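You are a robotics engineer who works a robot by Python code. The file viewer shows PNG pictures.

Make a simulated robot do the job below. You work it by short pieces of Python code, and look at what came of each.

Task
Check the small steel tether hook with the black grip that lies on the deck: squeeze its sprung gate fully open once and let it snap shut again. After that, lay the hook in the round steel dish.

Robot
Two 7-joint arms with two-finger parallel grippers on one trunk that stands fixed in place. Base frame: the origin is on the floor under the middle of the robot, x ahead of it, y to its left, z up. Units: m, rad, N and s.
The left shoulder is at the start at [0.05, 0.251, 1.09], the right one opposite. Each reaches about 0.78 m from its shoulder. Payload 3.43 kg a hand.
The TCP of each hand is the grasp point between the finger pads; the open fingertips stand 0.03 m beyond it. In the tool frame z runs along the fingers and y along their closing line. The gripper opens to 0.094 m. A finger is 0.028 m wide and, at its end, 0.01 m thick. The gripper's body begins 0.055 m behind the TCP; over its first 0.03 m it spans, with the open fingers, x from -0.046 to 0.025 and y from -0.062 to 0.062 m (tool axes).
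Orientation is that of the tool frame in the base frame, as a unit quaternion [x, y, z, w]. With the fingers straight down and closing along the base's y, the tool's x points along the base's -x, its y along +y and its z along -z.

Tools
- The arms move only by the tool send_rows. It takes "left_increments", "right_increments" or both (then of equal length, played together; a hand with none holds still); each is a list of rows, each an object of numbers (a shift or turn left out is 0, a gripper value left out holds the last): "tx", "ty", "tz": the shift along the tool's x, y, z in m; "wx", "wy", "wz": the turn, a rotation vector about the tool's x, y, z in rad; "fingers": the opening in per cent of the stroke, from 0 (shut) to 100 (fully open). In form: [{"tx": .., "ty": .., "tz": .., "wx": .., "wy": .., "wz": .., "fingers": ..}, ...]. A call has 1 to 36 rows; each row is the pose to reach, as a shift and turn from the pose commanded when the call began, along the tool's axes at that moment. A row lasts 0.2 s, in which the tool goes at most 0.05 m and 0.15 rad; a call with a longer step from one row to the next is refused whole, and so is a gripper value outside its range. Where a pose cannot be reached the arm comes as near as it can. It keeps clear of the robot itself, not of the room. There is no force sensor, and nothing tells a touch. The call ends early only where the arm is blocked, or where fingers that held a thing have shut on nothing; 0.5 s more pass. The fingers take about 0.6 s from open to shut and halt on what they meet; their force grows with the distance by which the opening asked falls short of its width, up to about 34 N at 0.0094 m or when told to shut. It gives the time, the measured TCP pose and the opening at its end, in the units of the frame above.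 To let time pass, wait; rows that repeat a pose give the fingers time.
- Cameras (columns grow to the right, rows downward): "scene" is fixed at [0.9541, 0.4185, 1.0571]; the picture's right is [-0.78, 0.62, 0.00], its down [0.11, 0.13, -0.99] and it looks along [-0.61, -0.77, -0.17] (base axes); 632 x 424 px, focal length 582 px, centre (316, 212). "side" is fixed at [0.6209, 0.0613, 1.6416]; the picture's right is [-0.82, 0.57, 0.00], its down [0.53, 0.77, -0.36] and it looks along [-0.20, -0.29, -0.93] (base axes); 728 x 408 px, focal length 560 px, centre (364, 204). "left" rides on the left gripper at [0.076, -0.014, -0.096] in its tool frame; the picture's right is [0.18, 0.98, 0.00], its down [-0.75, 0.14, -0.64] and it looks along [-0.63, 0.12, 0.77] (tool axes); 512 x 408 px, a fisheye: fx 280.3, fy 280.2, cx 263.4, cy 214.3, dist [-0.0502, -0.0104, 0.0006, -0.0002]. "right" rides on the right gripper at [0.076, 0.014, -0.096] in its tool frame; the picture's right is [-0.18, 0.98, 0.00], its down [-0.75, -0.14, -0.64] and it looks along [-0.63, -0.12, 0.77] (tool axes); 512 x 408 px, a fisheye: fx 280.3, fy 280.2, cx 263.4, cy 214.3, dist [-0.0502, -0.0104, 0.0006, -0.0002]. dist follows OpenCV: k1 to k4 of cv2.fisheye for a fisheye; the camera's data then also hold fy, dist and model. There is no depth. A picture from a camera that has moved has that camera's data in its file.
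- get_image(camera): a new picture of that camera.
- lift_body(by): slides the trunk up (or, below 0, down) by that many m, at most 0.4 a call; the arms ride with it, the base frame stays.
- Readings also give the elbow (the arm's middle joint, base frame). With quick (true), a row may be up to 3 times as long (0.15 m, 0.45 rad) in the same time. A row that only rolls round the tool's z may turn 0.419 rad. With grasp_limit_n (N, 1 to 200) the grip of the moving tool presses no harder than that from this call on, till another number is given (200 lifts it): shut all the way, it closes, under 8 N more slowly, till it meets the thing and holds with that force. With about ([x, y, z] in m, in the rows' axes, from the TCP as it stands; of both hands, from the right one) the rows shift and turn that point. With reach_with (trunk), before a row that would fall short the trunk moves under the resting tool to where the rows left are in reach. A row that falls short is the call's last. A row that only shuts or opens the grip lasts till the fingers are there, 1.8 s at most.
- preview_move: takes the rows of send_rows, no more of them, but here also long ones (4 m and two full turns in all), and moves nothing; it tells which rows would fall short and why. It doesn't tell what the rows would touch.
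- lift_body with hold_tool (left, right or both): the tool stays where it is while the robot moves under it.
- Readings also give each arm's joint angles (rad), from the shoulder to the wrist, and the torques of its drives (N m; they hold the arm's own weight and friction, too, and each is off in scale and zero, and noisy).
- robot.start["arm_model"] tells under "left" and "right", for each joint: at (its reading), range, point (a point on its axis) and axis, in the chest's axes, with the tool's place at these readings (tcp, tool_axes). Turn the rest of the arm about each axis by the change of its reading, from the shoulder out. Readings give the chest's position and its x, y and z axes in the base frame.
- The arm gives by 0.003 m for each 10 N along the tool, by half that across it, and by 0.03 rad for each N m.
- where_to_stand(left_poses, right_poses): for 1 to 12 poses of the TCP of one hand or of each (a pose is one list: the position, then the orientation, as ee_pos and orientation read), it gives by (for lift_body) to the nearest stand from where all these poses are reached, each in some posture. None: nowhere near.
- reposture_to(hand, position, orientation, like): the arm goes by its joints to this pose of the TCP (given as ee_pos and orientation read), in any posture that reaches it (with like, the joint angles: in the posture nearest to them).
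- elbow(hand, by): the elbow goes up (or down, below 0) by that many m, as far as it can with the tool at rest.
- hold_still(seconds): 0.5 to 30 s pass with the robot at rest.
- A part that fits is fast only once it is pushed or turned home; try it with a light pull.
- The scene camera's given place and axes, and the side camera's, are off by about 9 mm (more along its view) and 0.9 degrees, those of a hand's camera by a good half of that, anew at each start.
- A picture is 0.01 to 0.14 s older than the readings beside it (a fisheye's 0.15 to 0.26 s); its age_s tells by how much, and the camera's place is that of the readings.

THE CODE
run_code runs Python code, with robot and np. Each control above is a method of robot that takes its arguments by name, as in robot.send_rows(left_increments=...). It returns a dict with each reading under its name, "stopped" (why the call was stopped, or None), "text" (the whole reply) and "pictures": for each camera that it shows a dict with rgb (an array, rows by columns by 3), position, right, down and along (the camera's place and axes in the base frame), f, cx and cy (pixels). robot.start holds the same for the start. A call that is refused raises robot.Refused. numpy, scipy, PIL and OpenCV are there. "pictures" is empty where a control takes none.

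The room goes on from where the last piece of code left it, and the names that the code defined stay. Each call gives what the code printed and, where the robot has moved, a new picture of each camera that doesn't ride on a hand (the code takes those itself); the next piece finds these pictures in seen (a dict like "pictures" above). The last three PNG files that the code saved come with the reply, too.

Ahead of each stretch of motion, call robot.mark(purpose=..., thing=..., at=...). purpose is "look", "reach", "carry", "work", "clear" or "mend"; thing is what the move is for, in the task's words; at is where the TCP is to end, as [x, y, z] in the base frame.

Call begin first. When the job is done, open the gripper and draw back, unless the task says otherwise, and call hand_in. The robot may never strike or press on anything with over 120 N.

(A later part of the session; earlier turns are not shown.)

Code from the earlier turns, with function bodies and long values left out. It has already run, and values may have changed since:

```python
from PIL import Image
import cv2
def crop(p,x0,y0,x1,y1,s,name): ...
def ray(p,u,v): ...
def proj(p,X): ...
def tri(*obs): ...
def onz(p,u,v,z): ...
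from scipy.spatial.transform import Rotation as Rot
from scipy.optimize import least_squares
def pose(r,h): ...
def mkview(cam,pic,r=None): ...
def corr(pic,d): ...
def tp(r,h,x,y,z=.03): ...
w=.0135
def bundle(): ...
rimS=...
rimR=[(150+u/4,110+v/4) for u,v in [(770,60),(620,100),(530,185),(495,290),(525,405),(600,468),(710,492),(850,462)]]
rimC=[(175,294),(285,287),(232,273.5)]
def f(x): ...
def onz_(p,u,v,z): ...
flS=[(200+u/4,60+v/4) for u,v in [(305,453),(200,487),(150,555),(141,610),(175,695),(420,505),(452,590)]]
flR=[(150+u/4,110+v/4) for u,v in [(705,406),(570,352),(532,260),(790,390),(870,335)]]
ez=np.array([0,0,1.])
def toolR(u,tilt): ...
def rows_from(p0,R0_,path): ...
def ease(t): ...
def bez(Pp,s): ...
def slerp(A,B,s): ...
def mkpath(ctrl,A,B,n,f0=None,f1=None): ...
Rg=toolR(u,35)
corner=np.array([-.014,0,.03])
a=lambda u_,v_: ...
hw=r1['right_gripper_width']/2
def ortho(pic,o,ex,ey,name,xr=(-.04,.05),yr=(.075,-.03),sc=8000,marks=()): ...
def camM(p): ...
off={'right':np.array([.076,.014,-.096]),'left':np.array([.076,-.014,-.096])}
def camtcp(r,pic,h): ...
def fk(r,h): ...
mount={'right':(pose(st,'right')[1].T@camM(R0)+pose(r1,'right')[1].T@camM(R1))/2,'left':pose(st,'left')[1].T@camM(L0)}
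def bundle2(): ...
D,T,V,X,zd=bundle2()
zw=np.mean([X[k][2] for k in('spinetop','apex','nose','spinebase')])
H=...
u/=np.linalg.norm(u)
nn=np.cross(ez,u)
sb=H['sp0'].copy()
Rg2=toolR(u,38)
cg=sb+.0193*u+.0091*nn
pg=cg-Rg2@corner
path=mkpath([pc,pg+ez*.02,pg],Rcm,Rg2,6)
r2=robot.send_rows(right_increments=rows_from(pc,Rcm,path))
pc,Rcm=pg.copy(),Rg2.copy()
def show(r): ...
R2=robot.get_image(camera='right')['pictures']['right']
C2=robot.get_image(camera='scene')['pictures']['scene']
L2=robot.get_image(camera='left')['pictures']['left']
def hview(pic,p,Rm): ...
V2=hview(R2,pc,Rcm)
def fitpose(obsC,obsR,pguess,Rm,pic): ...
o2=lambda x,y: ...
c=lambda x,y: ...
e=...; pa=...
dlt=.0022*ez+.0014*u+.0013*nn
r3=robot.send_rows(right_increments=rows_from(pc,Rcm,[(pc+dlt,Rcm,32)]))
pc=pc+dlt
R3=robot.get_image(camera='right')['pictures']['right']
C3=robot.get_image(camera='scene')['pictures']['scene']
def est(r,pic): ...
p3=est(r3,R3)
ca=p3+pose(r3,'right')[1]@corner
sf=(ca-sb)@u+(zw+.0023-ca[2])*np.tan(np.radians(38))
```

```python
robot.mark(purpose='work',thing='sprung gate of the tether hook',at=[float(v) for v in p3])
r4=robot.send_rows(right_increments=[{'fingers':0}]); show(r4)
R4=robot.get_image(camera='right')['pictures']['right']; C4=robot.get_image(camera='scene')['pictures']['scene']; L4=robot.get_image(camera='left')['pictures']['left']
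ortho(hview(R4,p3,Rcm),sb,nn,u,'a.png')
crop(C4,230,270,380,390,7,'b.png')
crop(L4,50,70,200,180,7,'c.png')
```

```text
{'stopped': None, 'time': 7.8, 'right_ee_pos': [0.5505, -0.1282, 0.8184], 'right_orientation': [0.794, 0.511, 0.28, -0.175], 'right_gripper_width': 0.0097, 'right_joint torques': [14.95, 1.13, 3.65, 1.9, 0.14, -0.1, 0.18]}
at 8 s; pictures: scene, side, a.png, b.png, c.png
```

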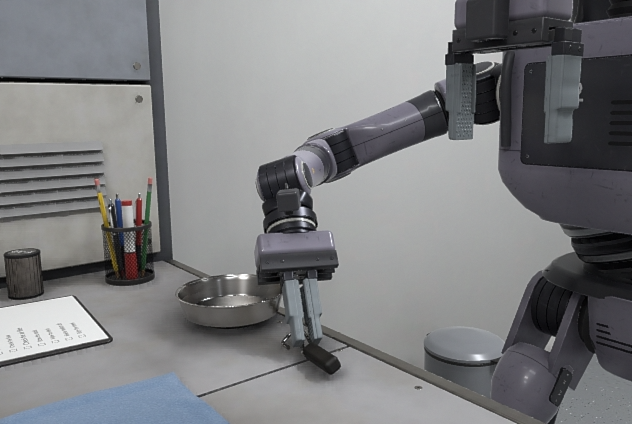

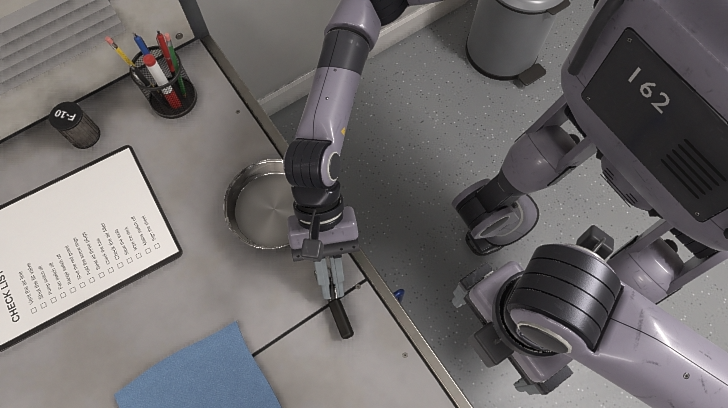

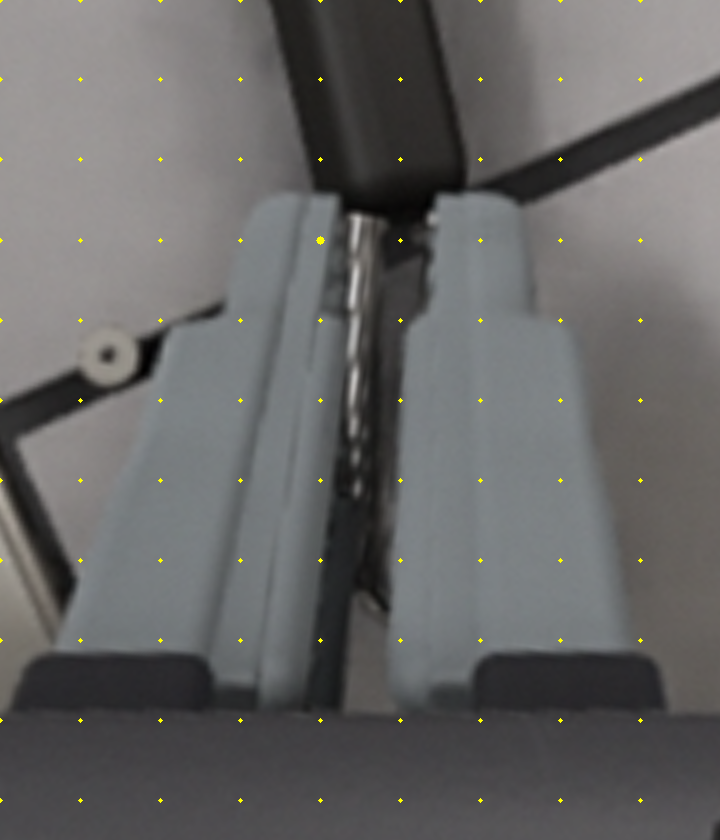

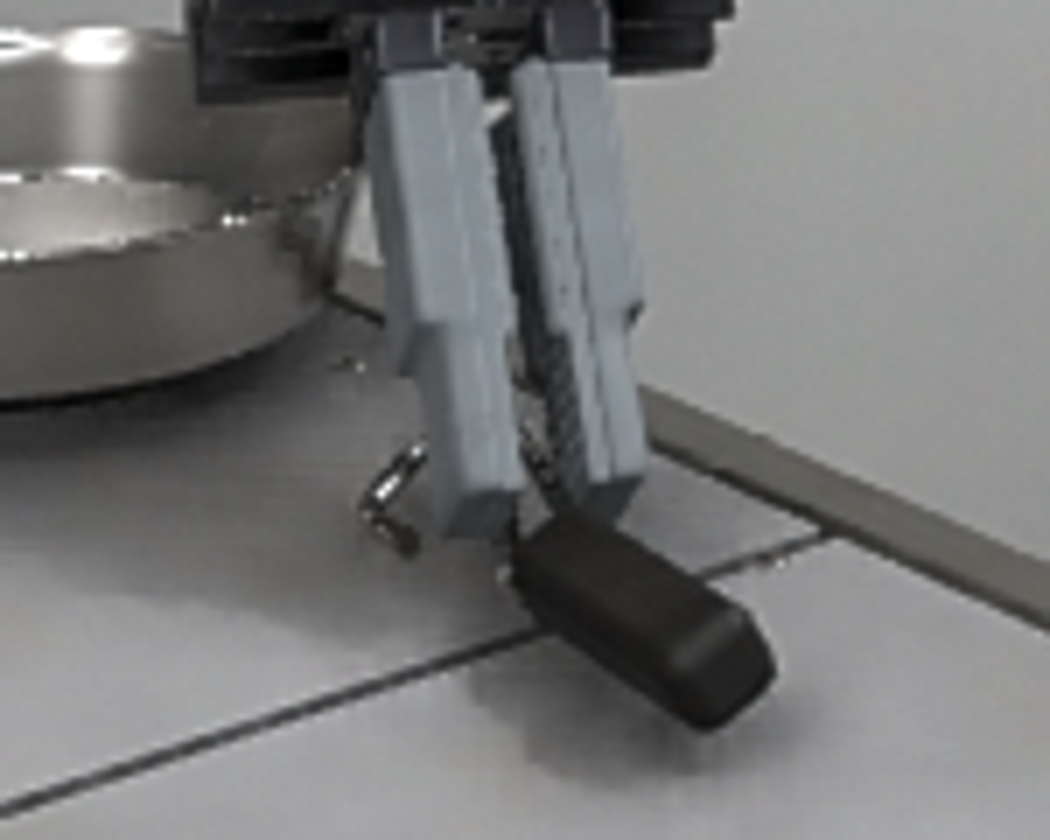

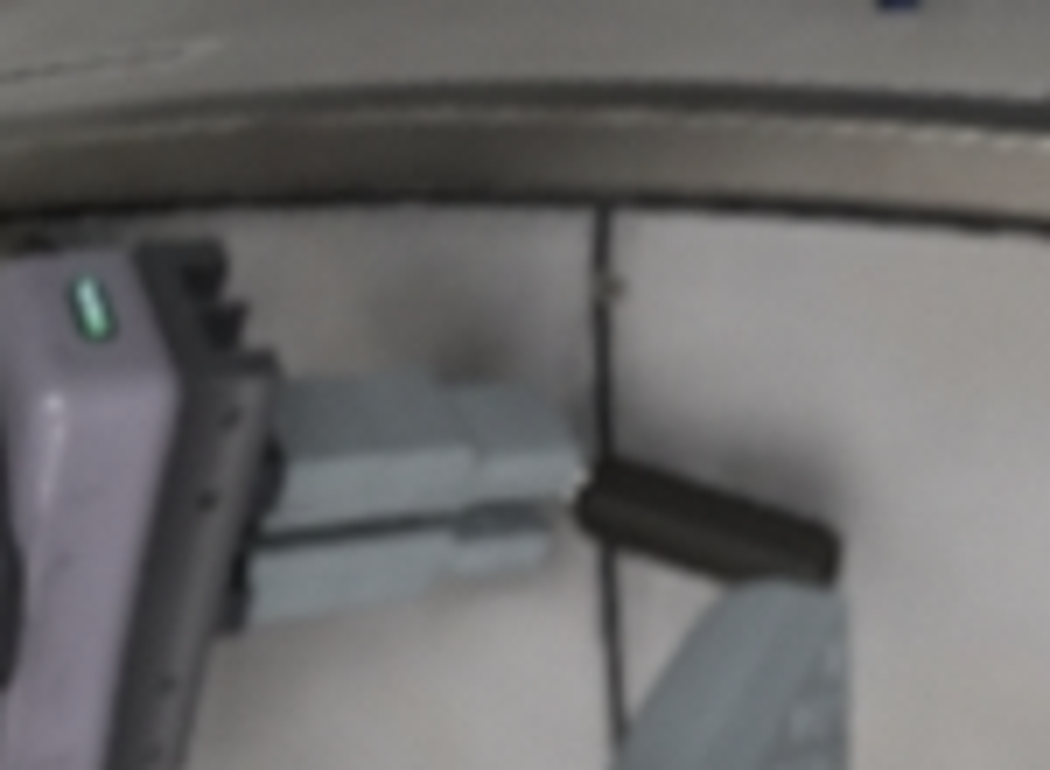

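```python
def avg(cam,n=6):
    ps=[robot.get_image(camera=cam)['pictures'][cam] for _ in range(n)]
    q=dict(ps[-1]); q['rgbf']=np.mean([np.array(p['rgb'],float) for p in ps],0); q['rgb']=q['rgbf'].round().astype(np.uint8); return q
def cropg(p,x0,y0,x1,y1,s,name,lo=10,hi=150,g=.7):
    im=p.get('rgbf',np.array(p['rgb'],float))[y0:y1,x0:x1]
    im=cv2.resize(im,None,fx=s,fy=s,interpolation=cv2.INTER_LANCZOS4)
    im=(np.clip((im-lo)/(hi-lo),0,1)**g*255).astype(np.uint8)
    Image.fromarray(im).save(name); return im
R4=avg('right');C4=avg('scene');S4=avg('side')
cropg(R4,240,130,320,250,8,'a.png',15,120)
cropg(C4,275,320,345,380,15,'b.png',10,180,.8)
cropg(S4,305,255,365,325,14,'c.png',10,170,.8)
```

```text
at 8 s; pictures: a.png, b.png, c.png
```

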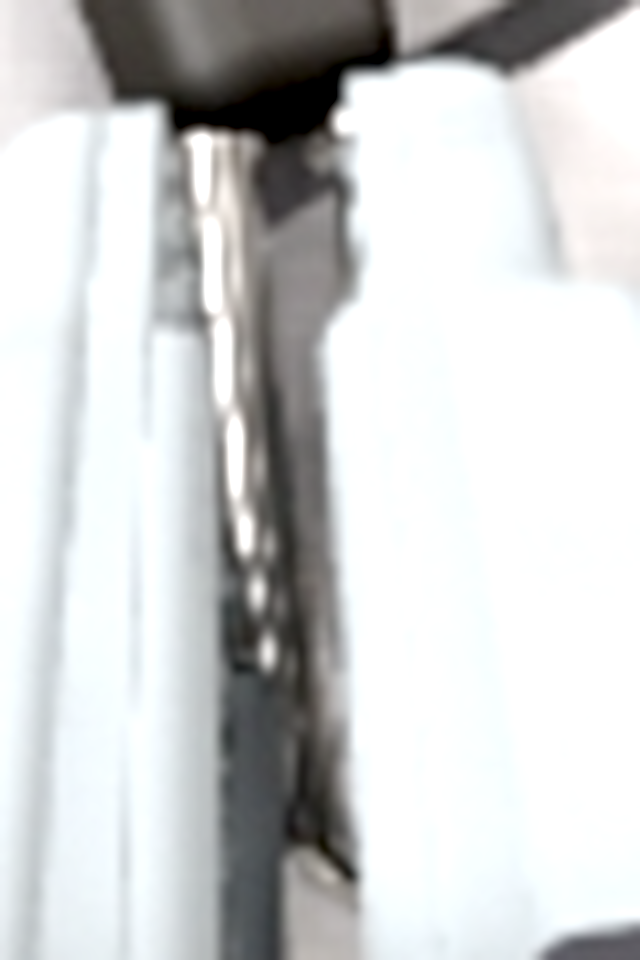

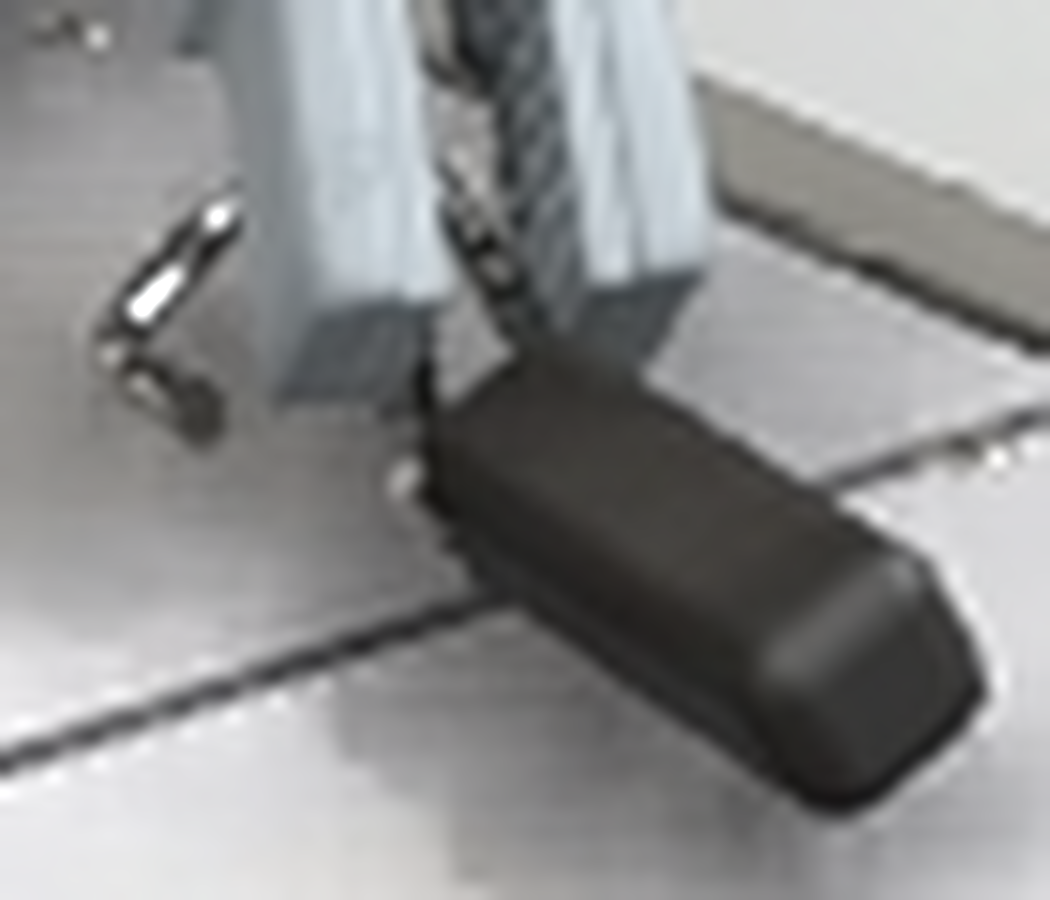

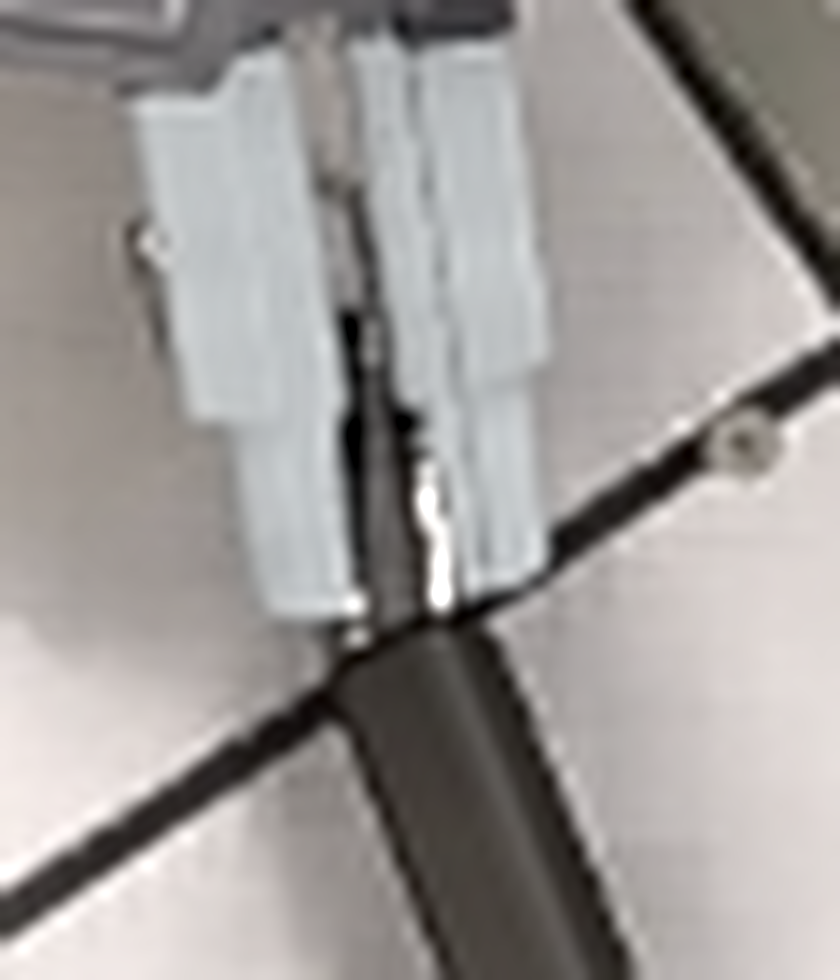

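```python
p4=est(r4,R4); R4m=camM(R4)@mount['right'].T
V4=hview(R4,p4,R4m)
B0=np.array([u,nn,ez]).T
loc=lambda P_:B0.T@(P_-sb)
M={k:loc(v) for k,v in H.items()}
for k,uv in dict(sptop=(440,702),apexc=(615,805),cornerc=(735,705),nosec=(690,528)).items(): M[k]=loc(onz_(V['R1'],*a(*uv),zw))
print({k:(v*1e3).round(1) for k,v in M.items()})
rr=lambda x,y:np.array([240+x/8,130+y/8]); cc=lambda x,y:np.array([275+x/15,320+y/15]); ss=lambda x,y:np.array([305+x/14,255+y/14])
def W(x,m): return sb+x[:3]+B0@Rot.from_rotvec(x[3:6]).apply(m)
def dl(Vv,A_,B_,uv):
    a_,b_=proj(Vv,A_),proj(Vv,B_); d=(b_-a_)/np.linalg.norm(b_-a_); e=uv-a_; return d[0]*e[1]-d[1]*e[0]
def f(x):
    o=[]
    for Vv,k,uv in [(V['C'],'cornerc',cc(110,345)),(V['C'],'nosec',cc(197,412)),(V4,'sp0',rr(222,132)),(V4,'sptop',rr(295,835)),(V['S'],'sp0',ss(438,615)),(V['S'],'cornerc',ss(152,238)),(V['S'],'hinge',ss(348,640))]:
        o+=list(proj(Vv,W(x,M[k]))-uv)
    for Vv,uv in [(V['C'],cc(460,200)),(V['C'],cc(525,330)),(V4,rr(255,500))]: o.append(dl(Vv,W(x,M['sp0']),W(x,M['sp1']),uv))
    return o
s=least_squares(f,np.zeros(6),x_scale=[.001]*3+[.03]*3); xh=s.x; print(xh.round(4),np.round(s.fun,1))
print('nose',W(xh,M['nosec']),W(xh,M['cornerc']),'hinge',W(xh,M['hinge']),'finger corner',p4+R4m@corner)
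def tipat(deg): return M['hinge']+Rot.from_rotvec([0,0,-np.radians(deg)]).apply(M['tip']-M['hinge'])
for Vv,pic,box,sc,nm,lv in [(V4,R4,(250,135,305,245),10,'a.png',(20,110,1)),(V['C'],C4,(275,320,345,380),15,'b.png',(10,180,.8)),(V['S'],S4,(312,262,352,310),20,'c.png',(10,170,.8))]:
    im=cropg(pic,*box,sc,nm,*lv); raw=im.copy()
    px=lambda m:tuple(((proj(Vv,W(xh,m))-box[:2])*sc).round().astype(int).tolist())
    ch=['sp0','sptop','apexc','cornerc','nosec']
    for k1,k2 in zip(ch,ch[1:]): cv2.line(im,px(M[k1]),px(M[k2]),(255,255,0),1)
    for dg,col in ((16,(255,0,0)),(22,(0,255,0)),(28,(0,120,255))): cv2.line(im,px(M['hinge']),px(tipat(dg)),col,1)
    Image.fromarray(np.hstack([raw,im]) if nm!='b.png' else im).save(nm)
print([ (d,(tipat(d)*1e3).round(1)) for d in (16,22,25,28)])
```

```text
{'sp0': array([0., 0., 0.]), 'sp1': array([40.8, -0. ,  0. ]), 'hinge': array([-2. , 11.1,  0. ]), 'tip': array([33.2, 21.5,  0. ]), 'noseend': array([28.9, 25.6,  0. ]), 'nose_in': array([30. , 23.1,  0. ]), 'gripc': array([-2. , -3.3,  0. ]), 'apex': array([57.5, 17.4,  0. ]), 'sptop': array([44.9,  0.8,  0. ]), 'apexc': array([55.8, 16.8,  0. ]), 'cornerc': array([46.9, 28.7,  0. ]), 'nosec': array([30. , 25.5,  0. ])}
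[ 0.0075 -0.0005  0.0064 -0.4267  0.0109 -0.039 ] [ 1.1 -0.2 -0.1 -0.6 -0.1  0.5  0.2 -0.1 -0.3 -0.1  0.1  0.9 -0.3  0.9
  0.2  0.2 -0.1]
nose [ 0.56665176 -0.13827435  0.78449951] [ 0.56165483 -0.15471787  0.78311511] hinge [ 0.56938765 -0.10387847  0.79051945] finger corner [ 0.5534235  -0.1211101   0.78659672]
[(16, array([34.7, 11.4,  0. ])), (22, array([34.5,  7.6,  0. ])), (25, array([34.3,  5.7,  0. ])), (28, array([34. ,  3.8,  0. ]))]
at 8 s; pictures: a.png, b.png, c.png
```

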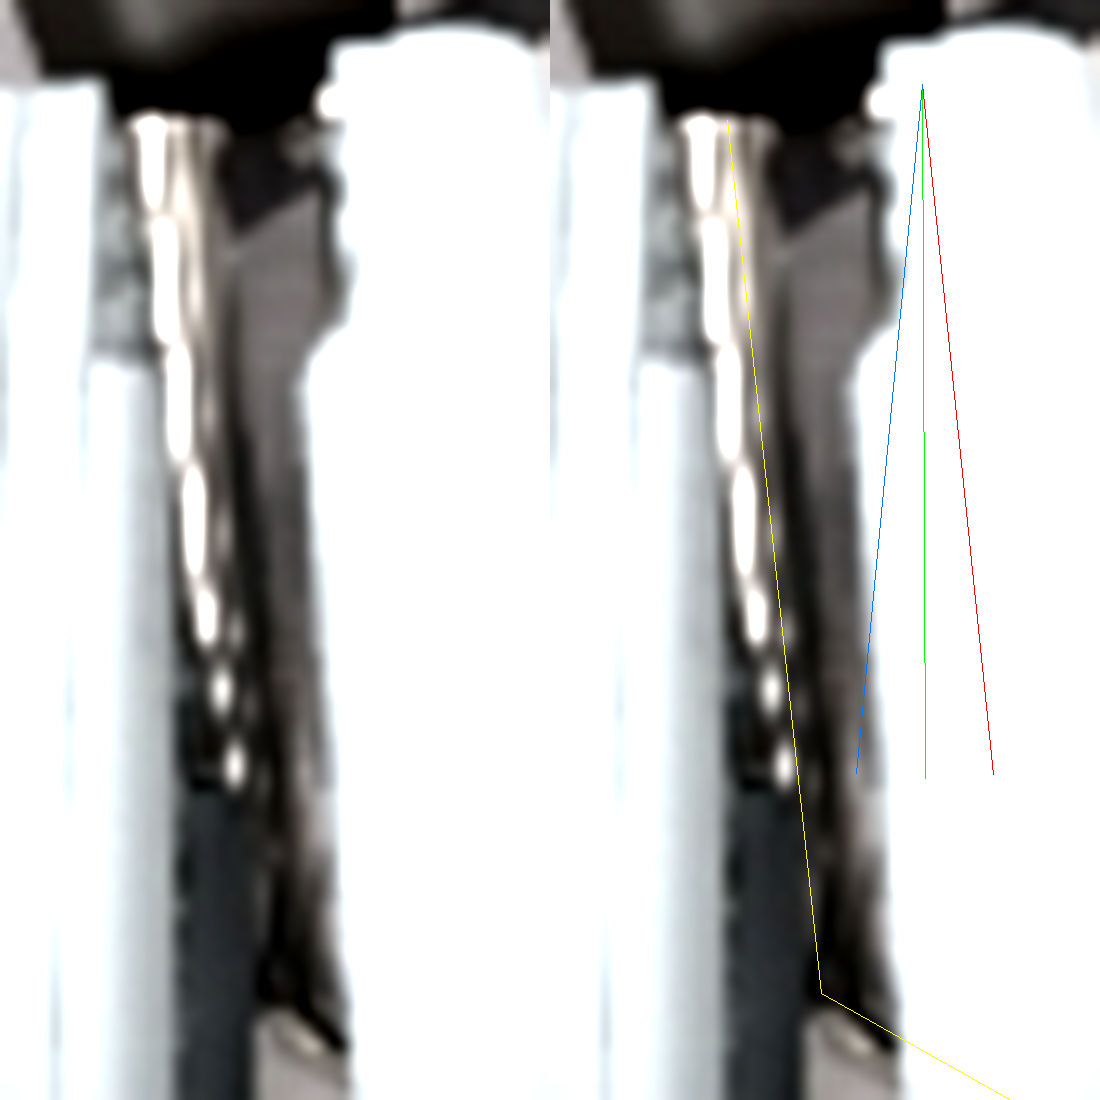

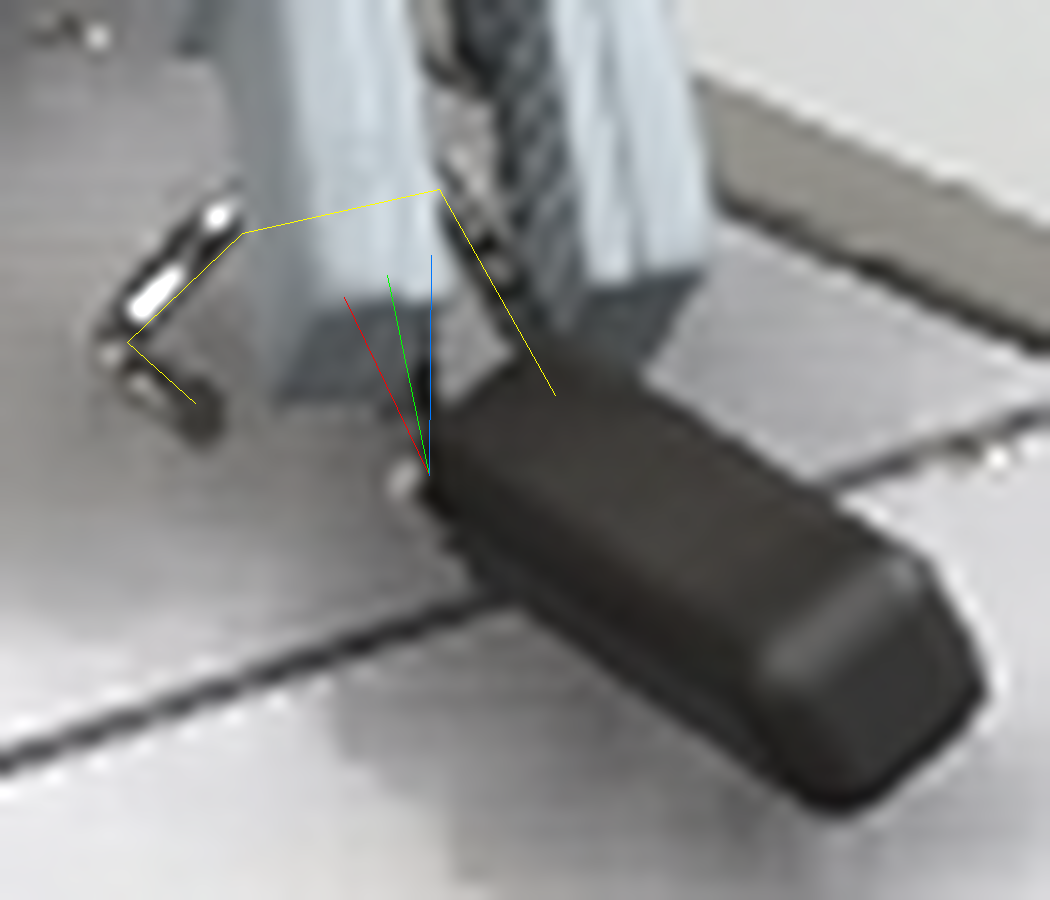

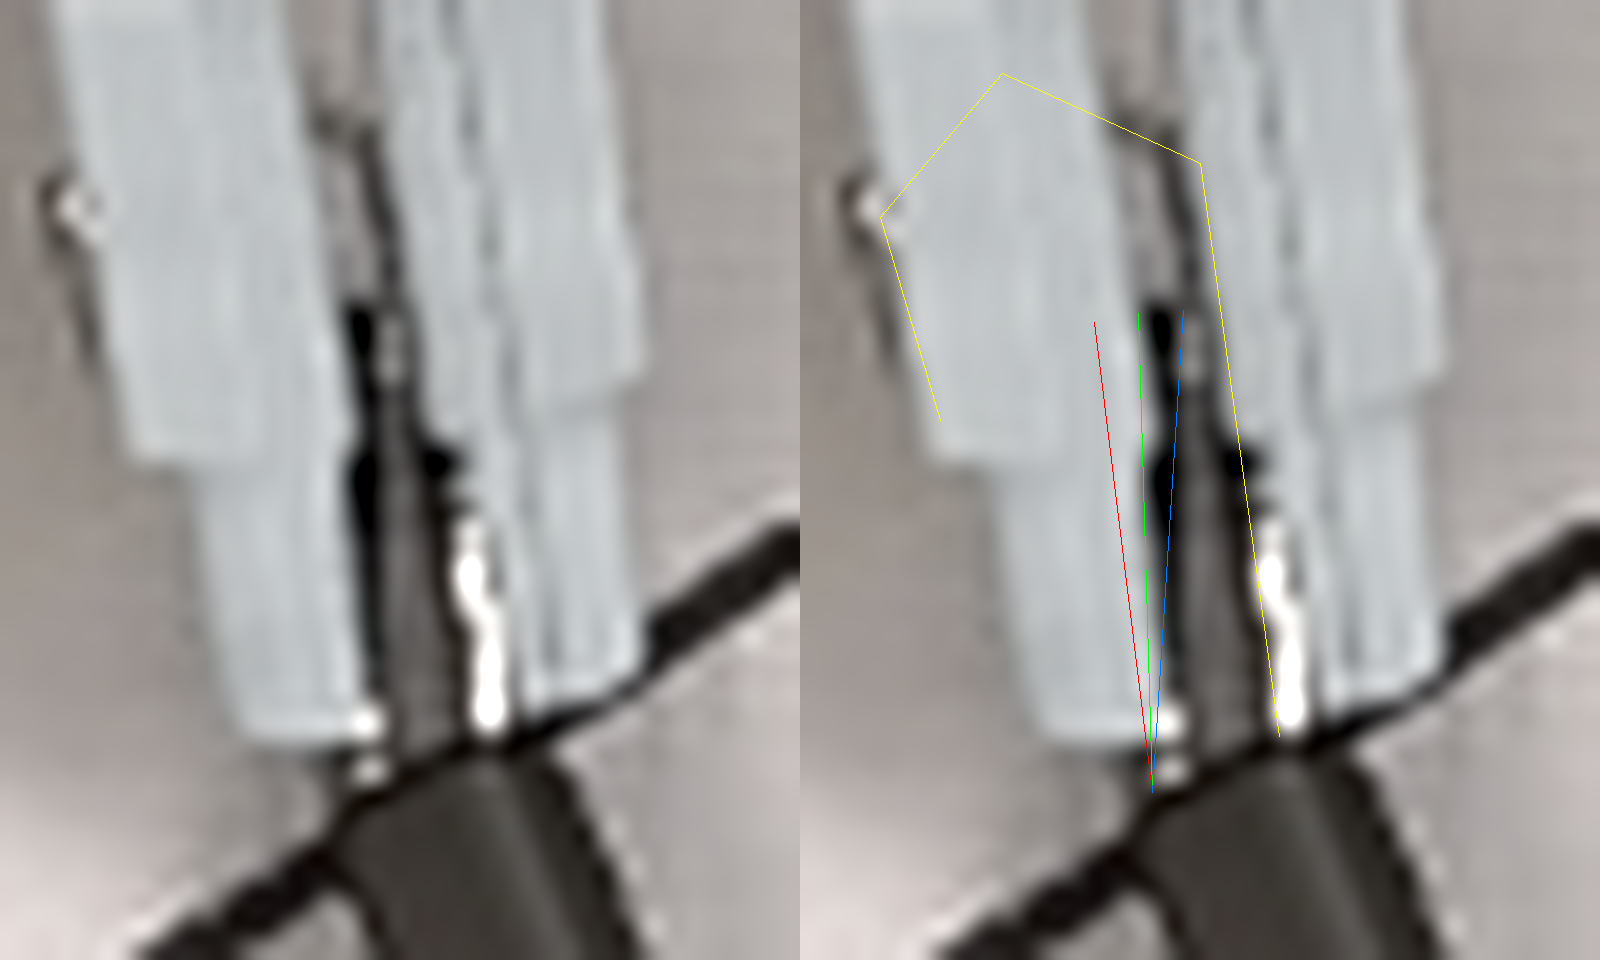

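```python
robot.mark(purpose='work',thing='sprung gate of the tether hook',at=[float(v) for v in p3])
r5=robot.send_rows(right_increments=[{'fingers':48}]); show(r5)
R5=avg('right',3); C5=avg('scene',3); S5=avg('side',3)
p5=est(r5,R5); R5m=camM(R5)@mount['right'].T; V5=hview(R5,p5,R5m); print(p5,pc)
ortho(V5,sb,nn,u,'a.png',xr=(-.05,.05),yr=(.07,-.075),sc=7000)
crop(C5,230,270,380,390,7,'b.png')
crop(S5,280,245,380,355,9,'c.png')
```

```text
{'stopped': None, 'time': 8.7, 'right_ee_pos': [0.5493, -0.1285, 0.8165], 'right_orientation': [0.795, 0.511, 0.275, -0.177], 'right_gripper_width': 0.0455, 'right_joint torques': [18.49, 0.56, 5.75, 1.86, 0.32, -0.63, 0.05]}
[ 0.54882525 -0.12833314  0.81596645] [ 0.54974266 -0.13053231  0.81745958]
at 9 s; pictures: scene, side, a.png, b.png, c.png
```

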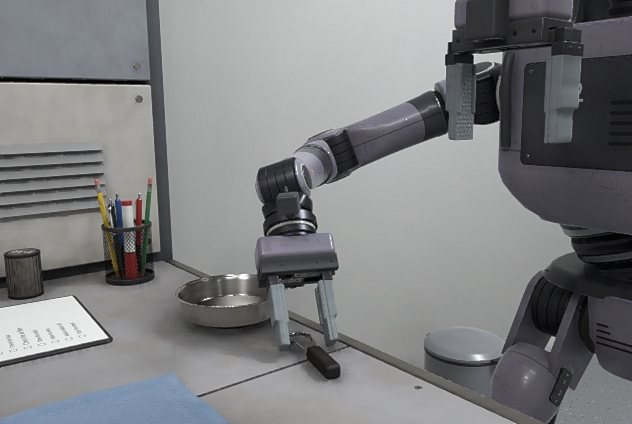

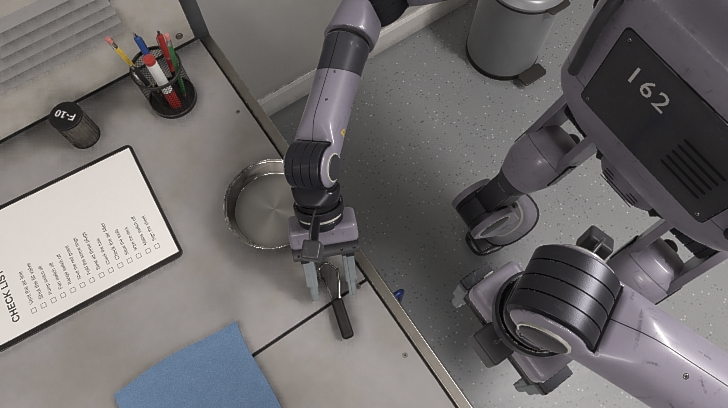

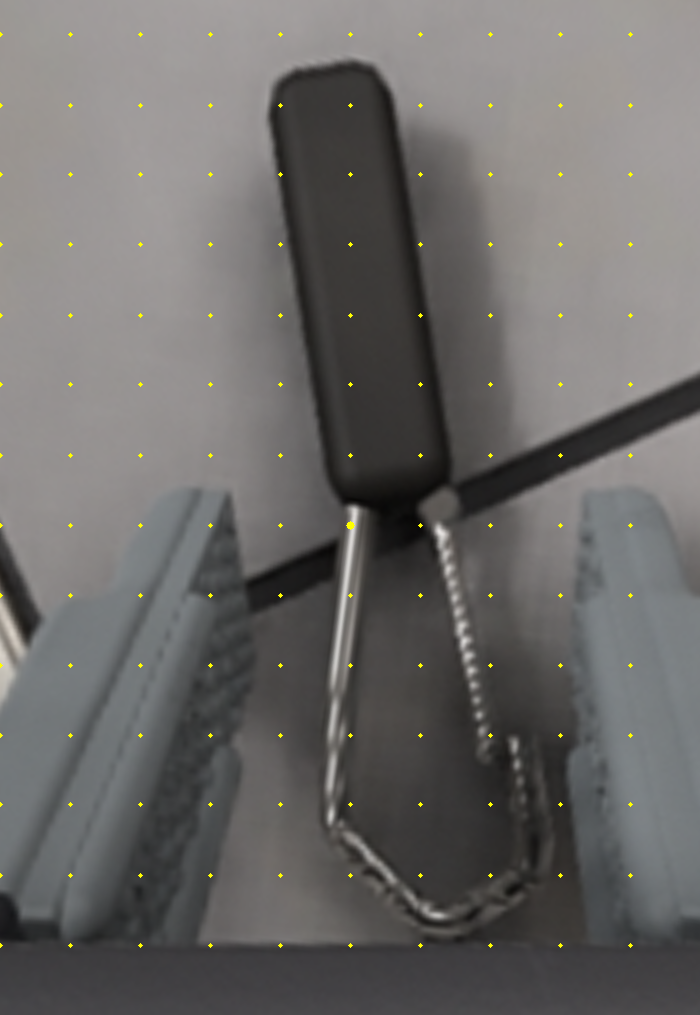

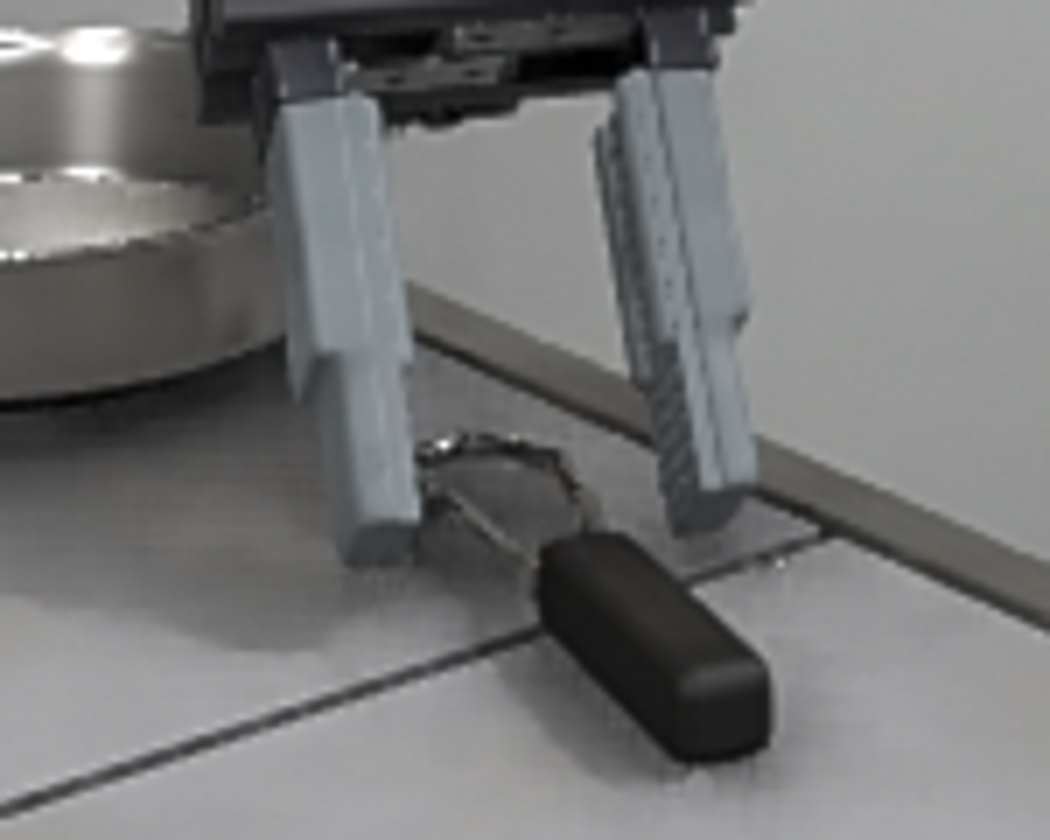

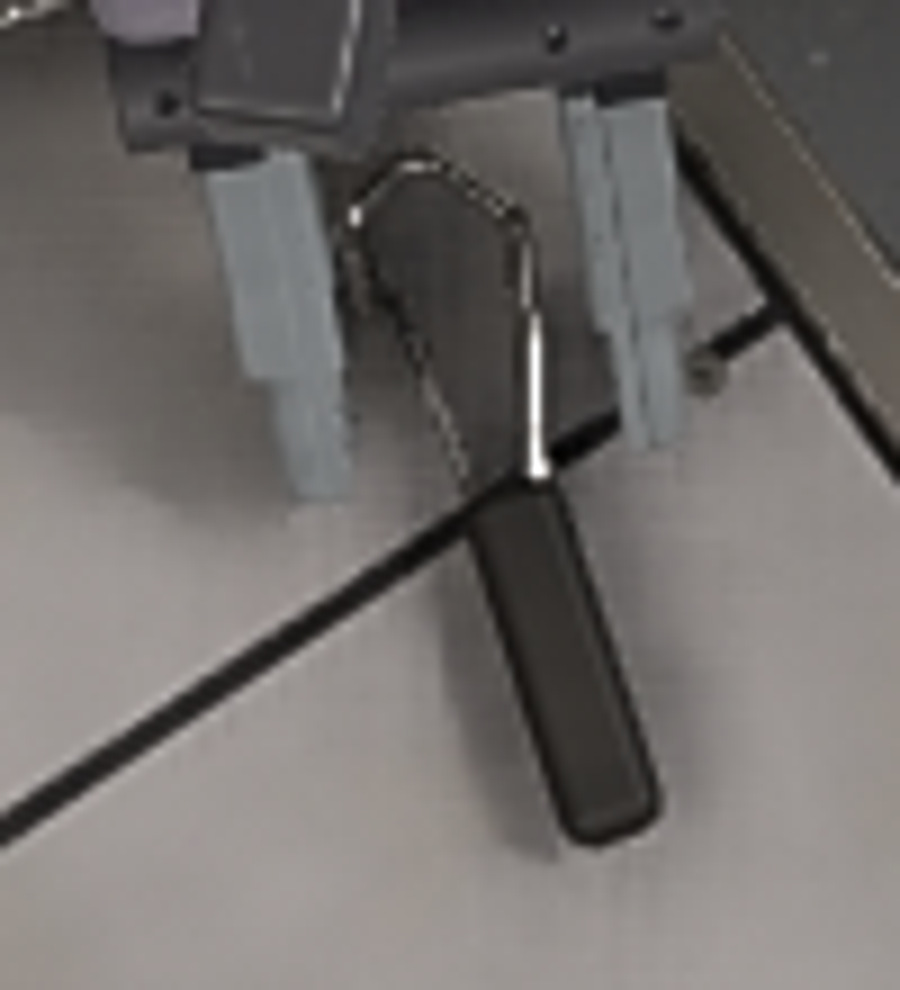

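```python
pc=np.array([.5492,-.1287,.8162])
ug=(50*u+7.7*nn); ug/=np.linalg.norm(ug); ng=np.cross(ez,ug)
Rv=toolR(ug,0)
pgr=sb-.025*u+.0029*nn; pgr[2]=.784+.03
hookc=sb-.0038*u+.005*nn
c0=pc+Rcm@corner; c1=pgr+Rv@corner
cp=mkpath([c0,(c0+c1)/2+ez*.012,c1],Rcm,Rv,9)
path=[(p-Rm@corner,Rm,None if i<6 else 36) for i,(p,Rm,_) in enumerate(cp)]
robot.mark(purpose='reach',thing='black grip of the tether hook',at=[float(v) for v in pgr])
r6=robot.send_rows(right_increments=rows_from(pc,Rcm,path)); pc,Rcm=pgr.copy(),Rv.copy(); show(r6)
R6=avg('right',2); C6=avg('scene',2)
p6=est(r6,R6); V6=hview(R6,p6,camM(R6)@mount['right'].T); print(p6,pc)
ortho(V6,np.r_[p6[:2],zw],ng,ug,'a.png',xr=(-.05,.05),yr=(.09,-.05),sc=7000)
crop(C6,230,270,380,390,7,'b.png')
```

```text
{'stopped': None, 'time': 10.9, 'right_ee_pos': [0.5656, -0.08, 0.8146], 'right_orientation': [0.796, 0.606, 0.0, -0.001], 'right_gripper_width': 0.0335, 'right_joint torques': [20.69, -0.34, 4.05, 0.99, -0.08, -0.23, 0.15]}
[ 0.56603989 -0.07988962  0.81509301] [ 0.564955   -0.07906922  0.814     ]
at 11 s; pictures: scene, side, a.png, b.png
```

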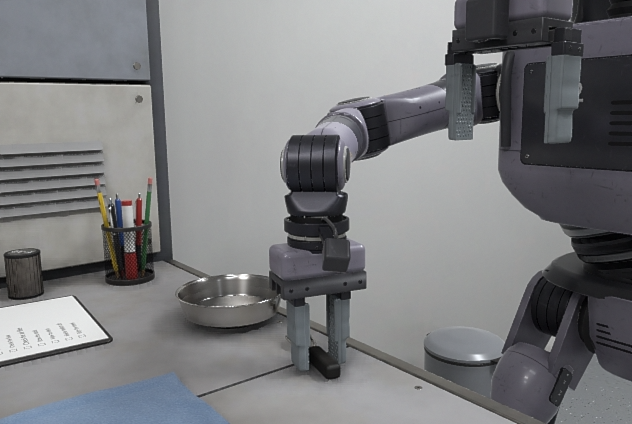

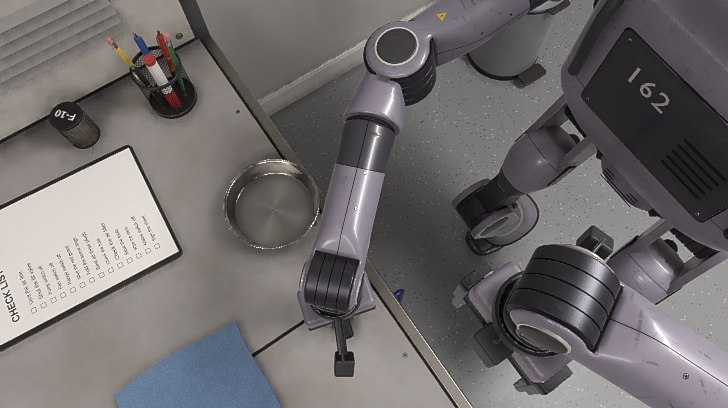

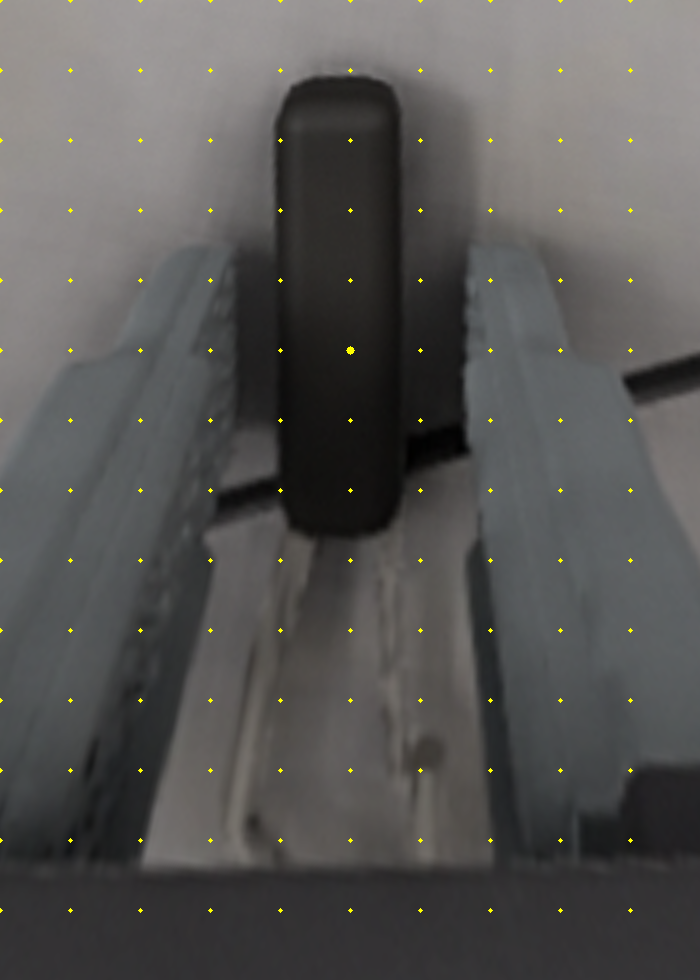

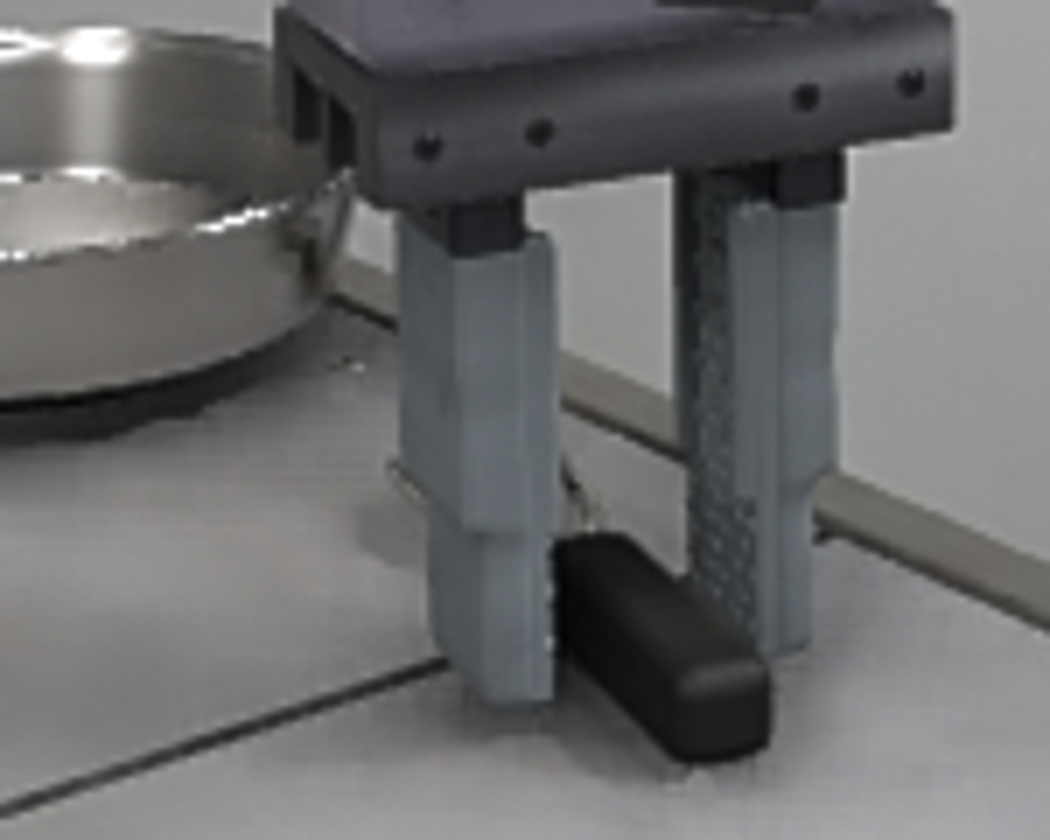

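```python
r7=robot.send_rows(right_increments=[{'fingers':0}],grasp_limit_n=20); show(r7)
s=least_squares(lambda x:[np.linalg.norm(onz_(V[k],u_,v_,x[2])[:2]-x[:2])-x[3] for k,l in (('S',rimS),('R0',rimR),('C',rimC)) for u_,v_ in l],[.564,-.277,.82,.075]); rim=s.x; print('rim',rim.round(4))
s2=least_squares(lambda x:[np.linalg.norm(onz_(V[k],u_,v_,x[2])[:2]-x[:2])-x[3] for k,l in (('S',flS),('R0',flR)) for u_,v_ in l],[.564,-.277,.79,.06]); flo=s2.x; print('floor',flo.round(4),X['dish'])
dc=np.r_[(rim[:2]+flo[:2]+X['dish'][:2])/3,0]
pc=(pc+p6)/2
pdish=dc-.0215*ug; pdish[2]=p6[2]+(.7925-.7797)
pov=pdish+ez*.018
path=mkpath([pc,pc+ez*.12,pc+ez*.10,pov+ez*.08,pov+ez*.07,pov],Rv,Rv,16)
for p,_,_ in path:
    print(p.round(3),'bottom',round(p[2]-.035,3),'r head',round(np.linalg.norm((p+.085*ug-dc)[:2]),3),'r tail',round(np.linalg.norm((p-.039*ug-dc)[:2]),3))
rows=rows_from(pc,Rv,path); print(robot.preview_move(right_increments=rows)['text'])
R7=avg('right',2); V7=hview(R7,p6,Rv)
ortho(V7,np.r_[p6[:2],zw],ng,ug,'a.png',xr=(-.05,.05),yr=(.09,-.05),sc=5000)
```

```text
{'stopped': None, 'time': 12.0, 'right_ee_pos': [0.5654, -0.0799, 0.8146], 'right_orientation': [0.796, 0.606, 0.0, -0.001], 'right_gripper_width': 0.0173, 'right_joint torques': [20.92, -0.79, 4.13, 0.93, 0.03, -0.07, 0.07]}
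rim [ 0.5608 -0.2777  0.8227  0.0751]
floor [ 0.5606 -0.2789  0.7932  0.0621] [ 0.56128204 -0.27787452  0.79250583]
[ 0.565 -0.079  0.821] bottom 0.786 r head 0.118 r tail 0.237
[ 0.565 -0.08   0.838] bottom 0.803 r head 0.118 r tail 0.237
[ 0.566 -0.081  0.859] bottom 0.824 r head 0.117 r tail 0.235
[ 0.566 -0.085  0.88 ] bottom 0.845 r head 0.113 r tail 0.231
[ 0.566 -0.095  0.897] bottom 0.862 r head 0.103 r tail 0.222
[ 0.566 -0.112  0.908] bottom 0.873 r head 0.086 r tail 0.204
[ 0.566 -0.138  0.914] bottom 0.879 r head 0.061 r tail 0.178
[ 0.566 -0.168  0.916] bottom 0.881 r head 0.033 r tail 0.148
[ 0.566 -0.199  0.914] bottom 0.879 r head 0.018 r tail 0.118
[ 0.566 -0.224  0.909] bottom 0.874 r head 0.033 r tail 0.093
[ 0.567 -0.242  0.9  ] bottom 0.865 r head 0.049 r tail 0.075
[ 0.567 -0.252  0.887] bottom 0.852 r head 0.058 r tail 0.066
[ 0.567 -0.256  0.873] bottom 0.838 r head 0.062 r tail 0.062
[ 0.567 -0.257  0.86 ] bottom 0.825 r head 0.063 r tail 0.061
[ 0.567 -0.257  0.85 ] bottom 0.815 r head 0.063 r tail 0.061
[ 0.567 -0.257  0.846] bottom 0.811 r head 0.063 r tail 0.061
every row is in reach
at 12 s; pictures: scene, side, a.png
```

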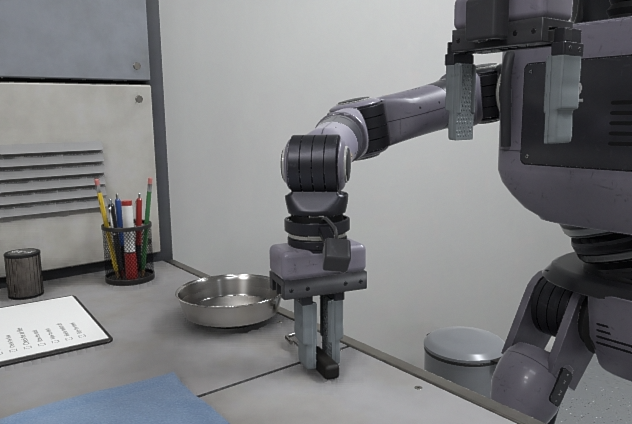

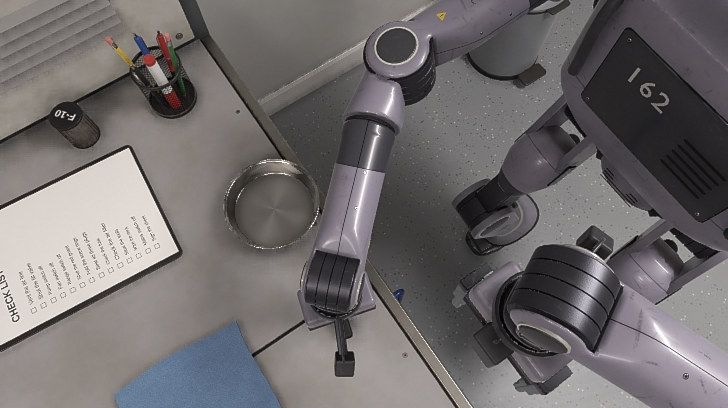

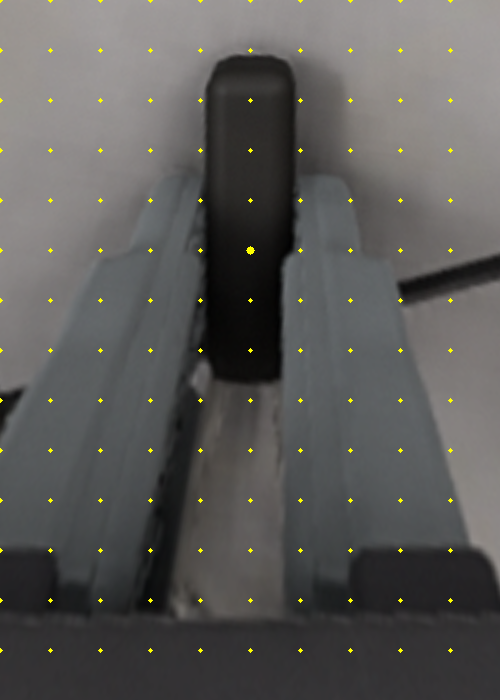

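```python
robot.mark(purpose='carry',thing='tether hook',at=[float(v) for v in pdish])
r8=robot.send_rows(right_increments=rows); pc=pov.copy(); show(r8)
R8=avg('right',3); C8=avg('scene',3); L8=avg('left',3)
p8=est(r8,R8); V8=hview(R8,p8,camM(R8)@mount['right'].T); print(p8,pc)
im=cropg(R8,110,40,430,290,3,'a.png',0,230,.8)
def circ(im,Vv,cx,r_,box,sc,col):
    for t in np.linspace(0,2*np.pi,60):
        cv2.circle(im,tuple(((proj(Vv,cx+r_*np.array([np.cos(t),np.sin(t),0]))-box)*sc).round().astype(int).tolist()),1,col,-1)
circ(im,V8,flo[:3],flo[3],(110,40),3,(255,0,0)); circ(im,V8,rim[:3],rim[3],(110,40),3,(0,255,0)); Image.fromarray(im).save('a.png')
crop(C8,165,240,315,345,7,'b.png')
crop(L8,5,85,105,195,8,'c.png')
```

```text
{'stopped': None, 'time': 15.7, 'right_ee_pos': [0.5674, -0.257, 0.8457], 'right_orientation': [0.796, 0.606, 0.0, -0.001], 'right_gripper_width': 0.0172, 'right_joint torques': [19.84, 0.52, 5.03, 0.47, -0.04, -0.32, 0.09]}
[ 0.56706057 -0.25665219  0.84533383] [ 0.56672367 -0.25745662  0.84589301]
at 16 s; pictures: scene, side, a.png, b.png, c.png
```

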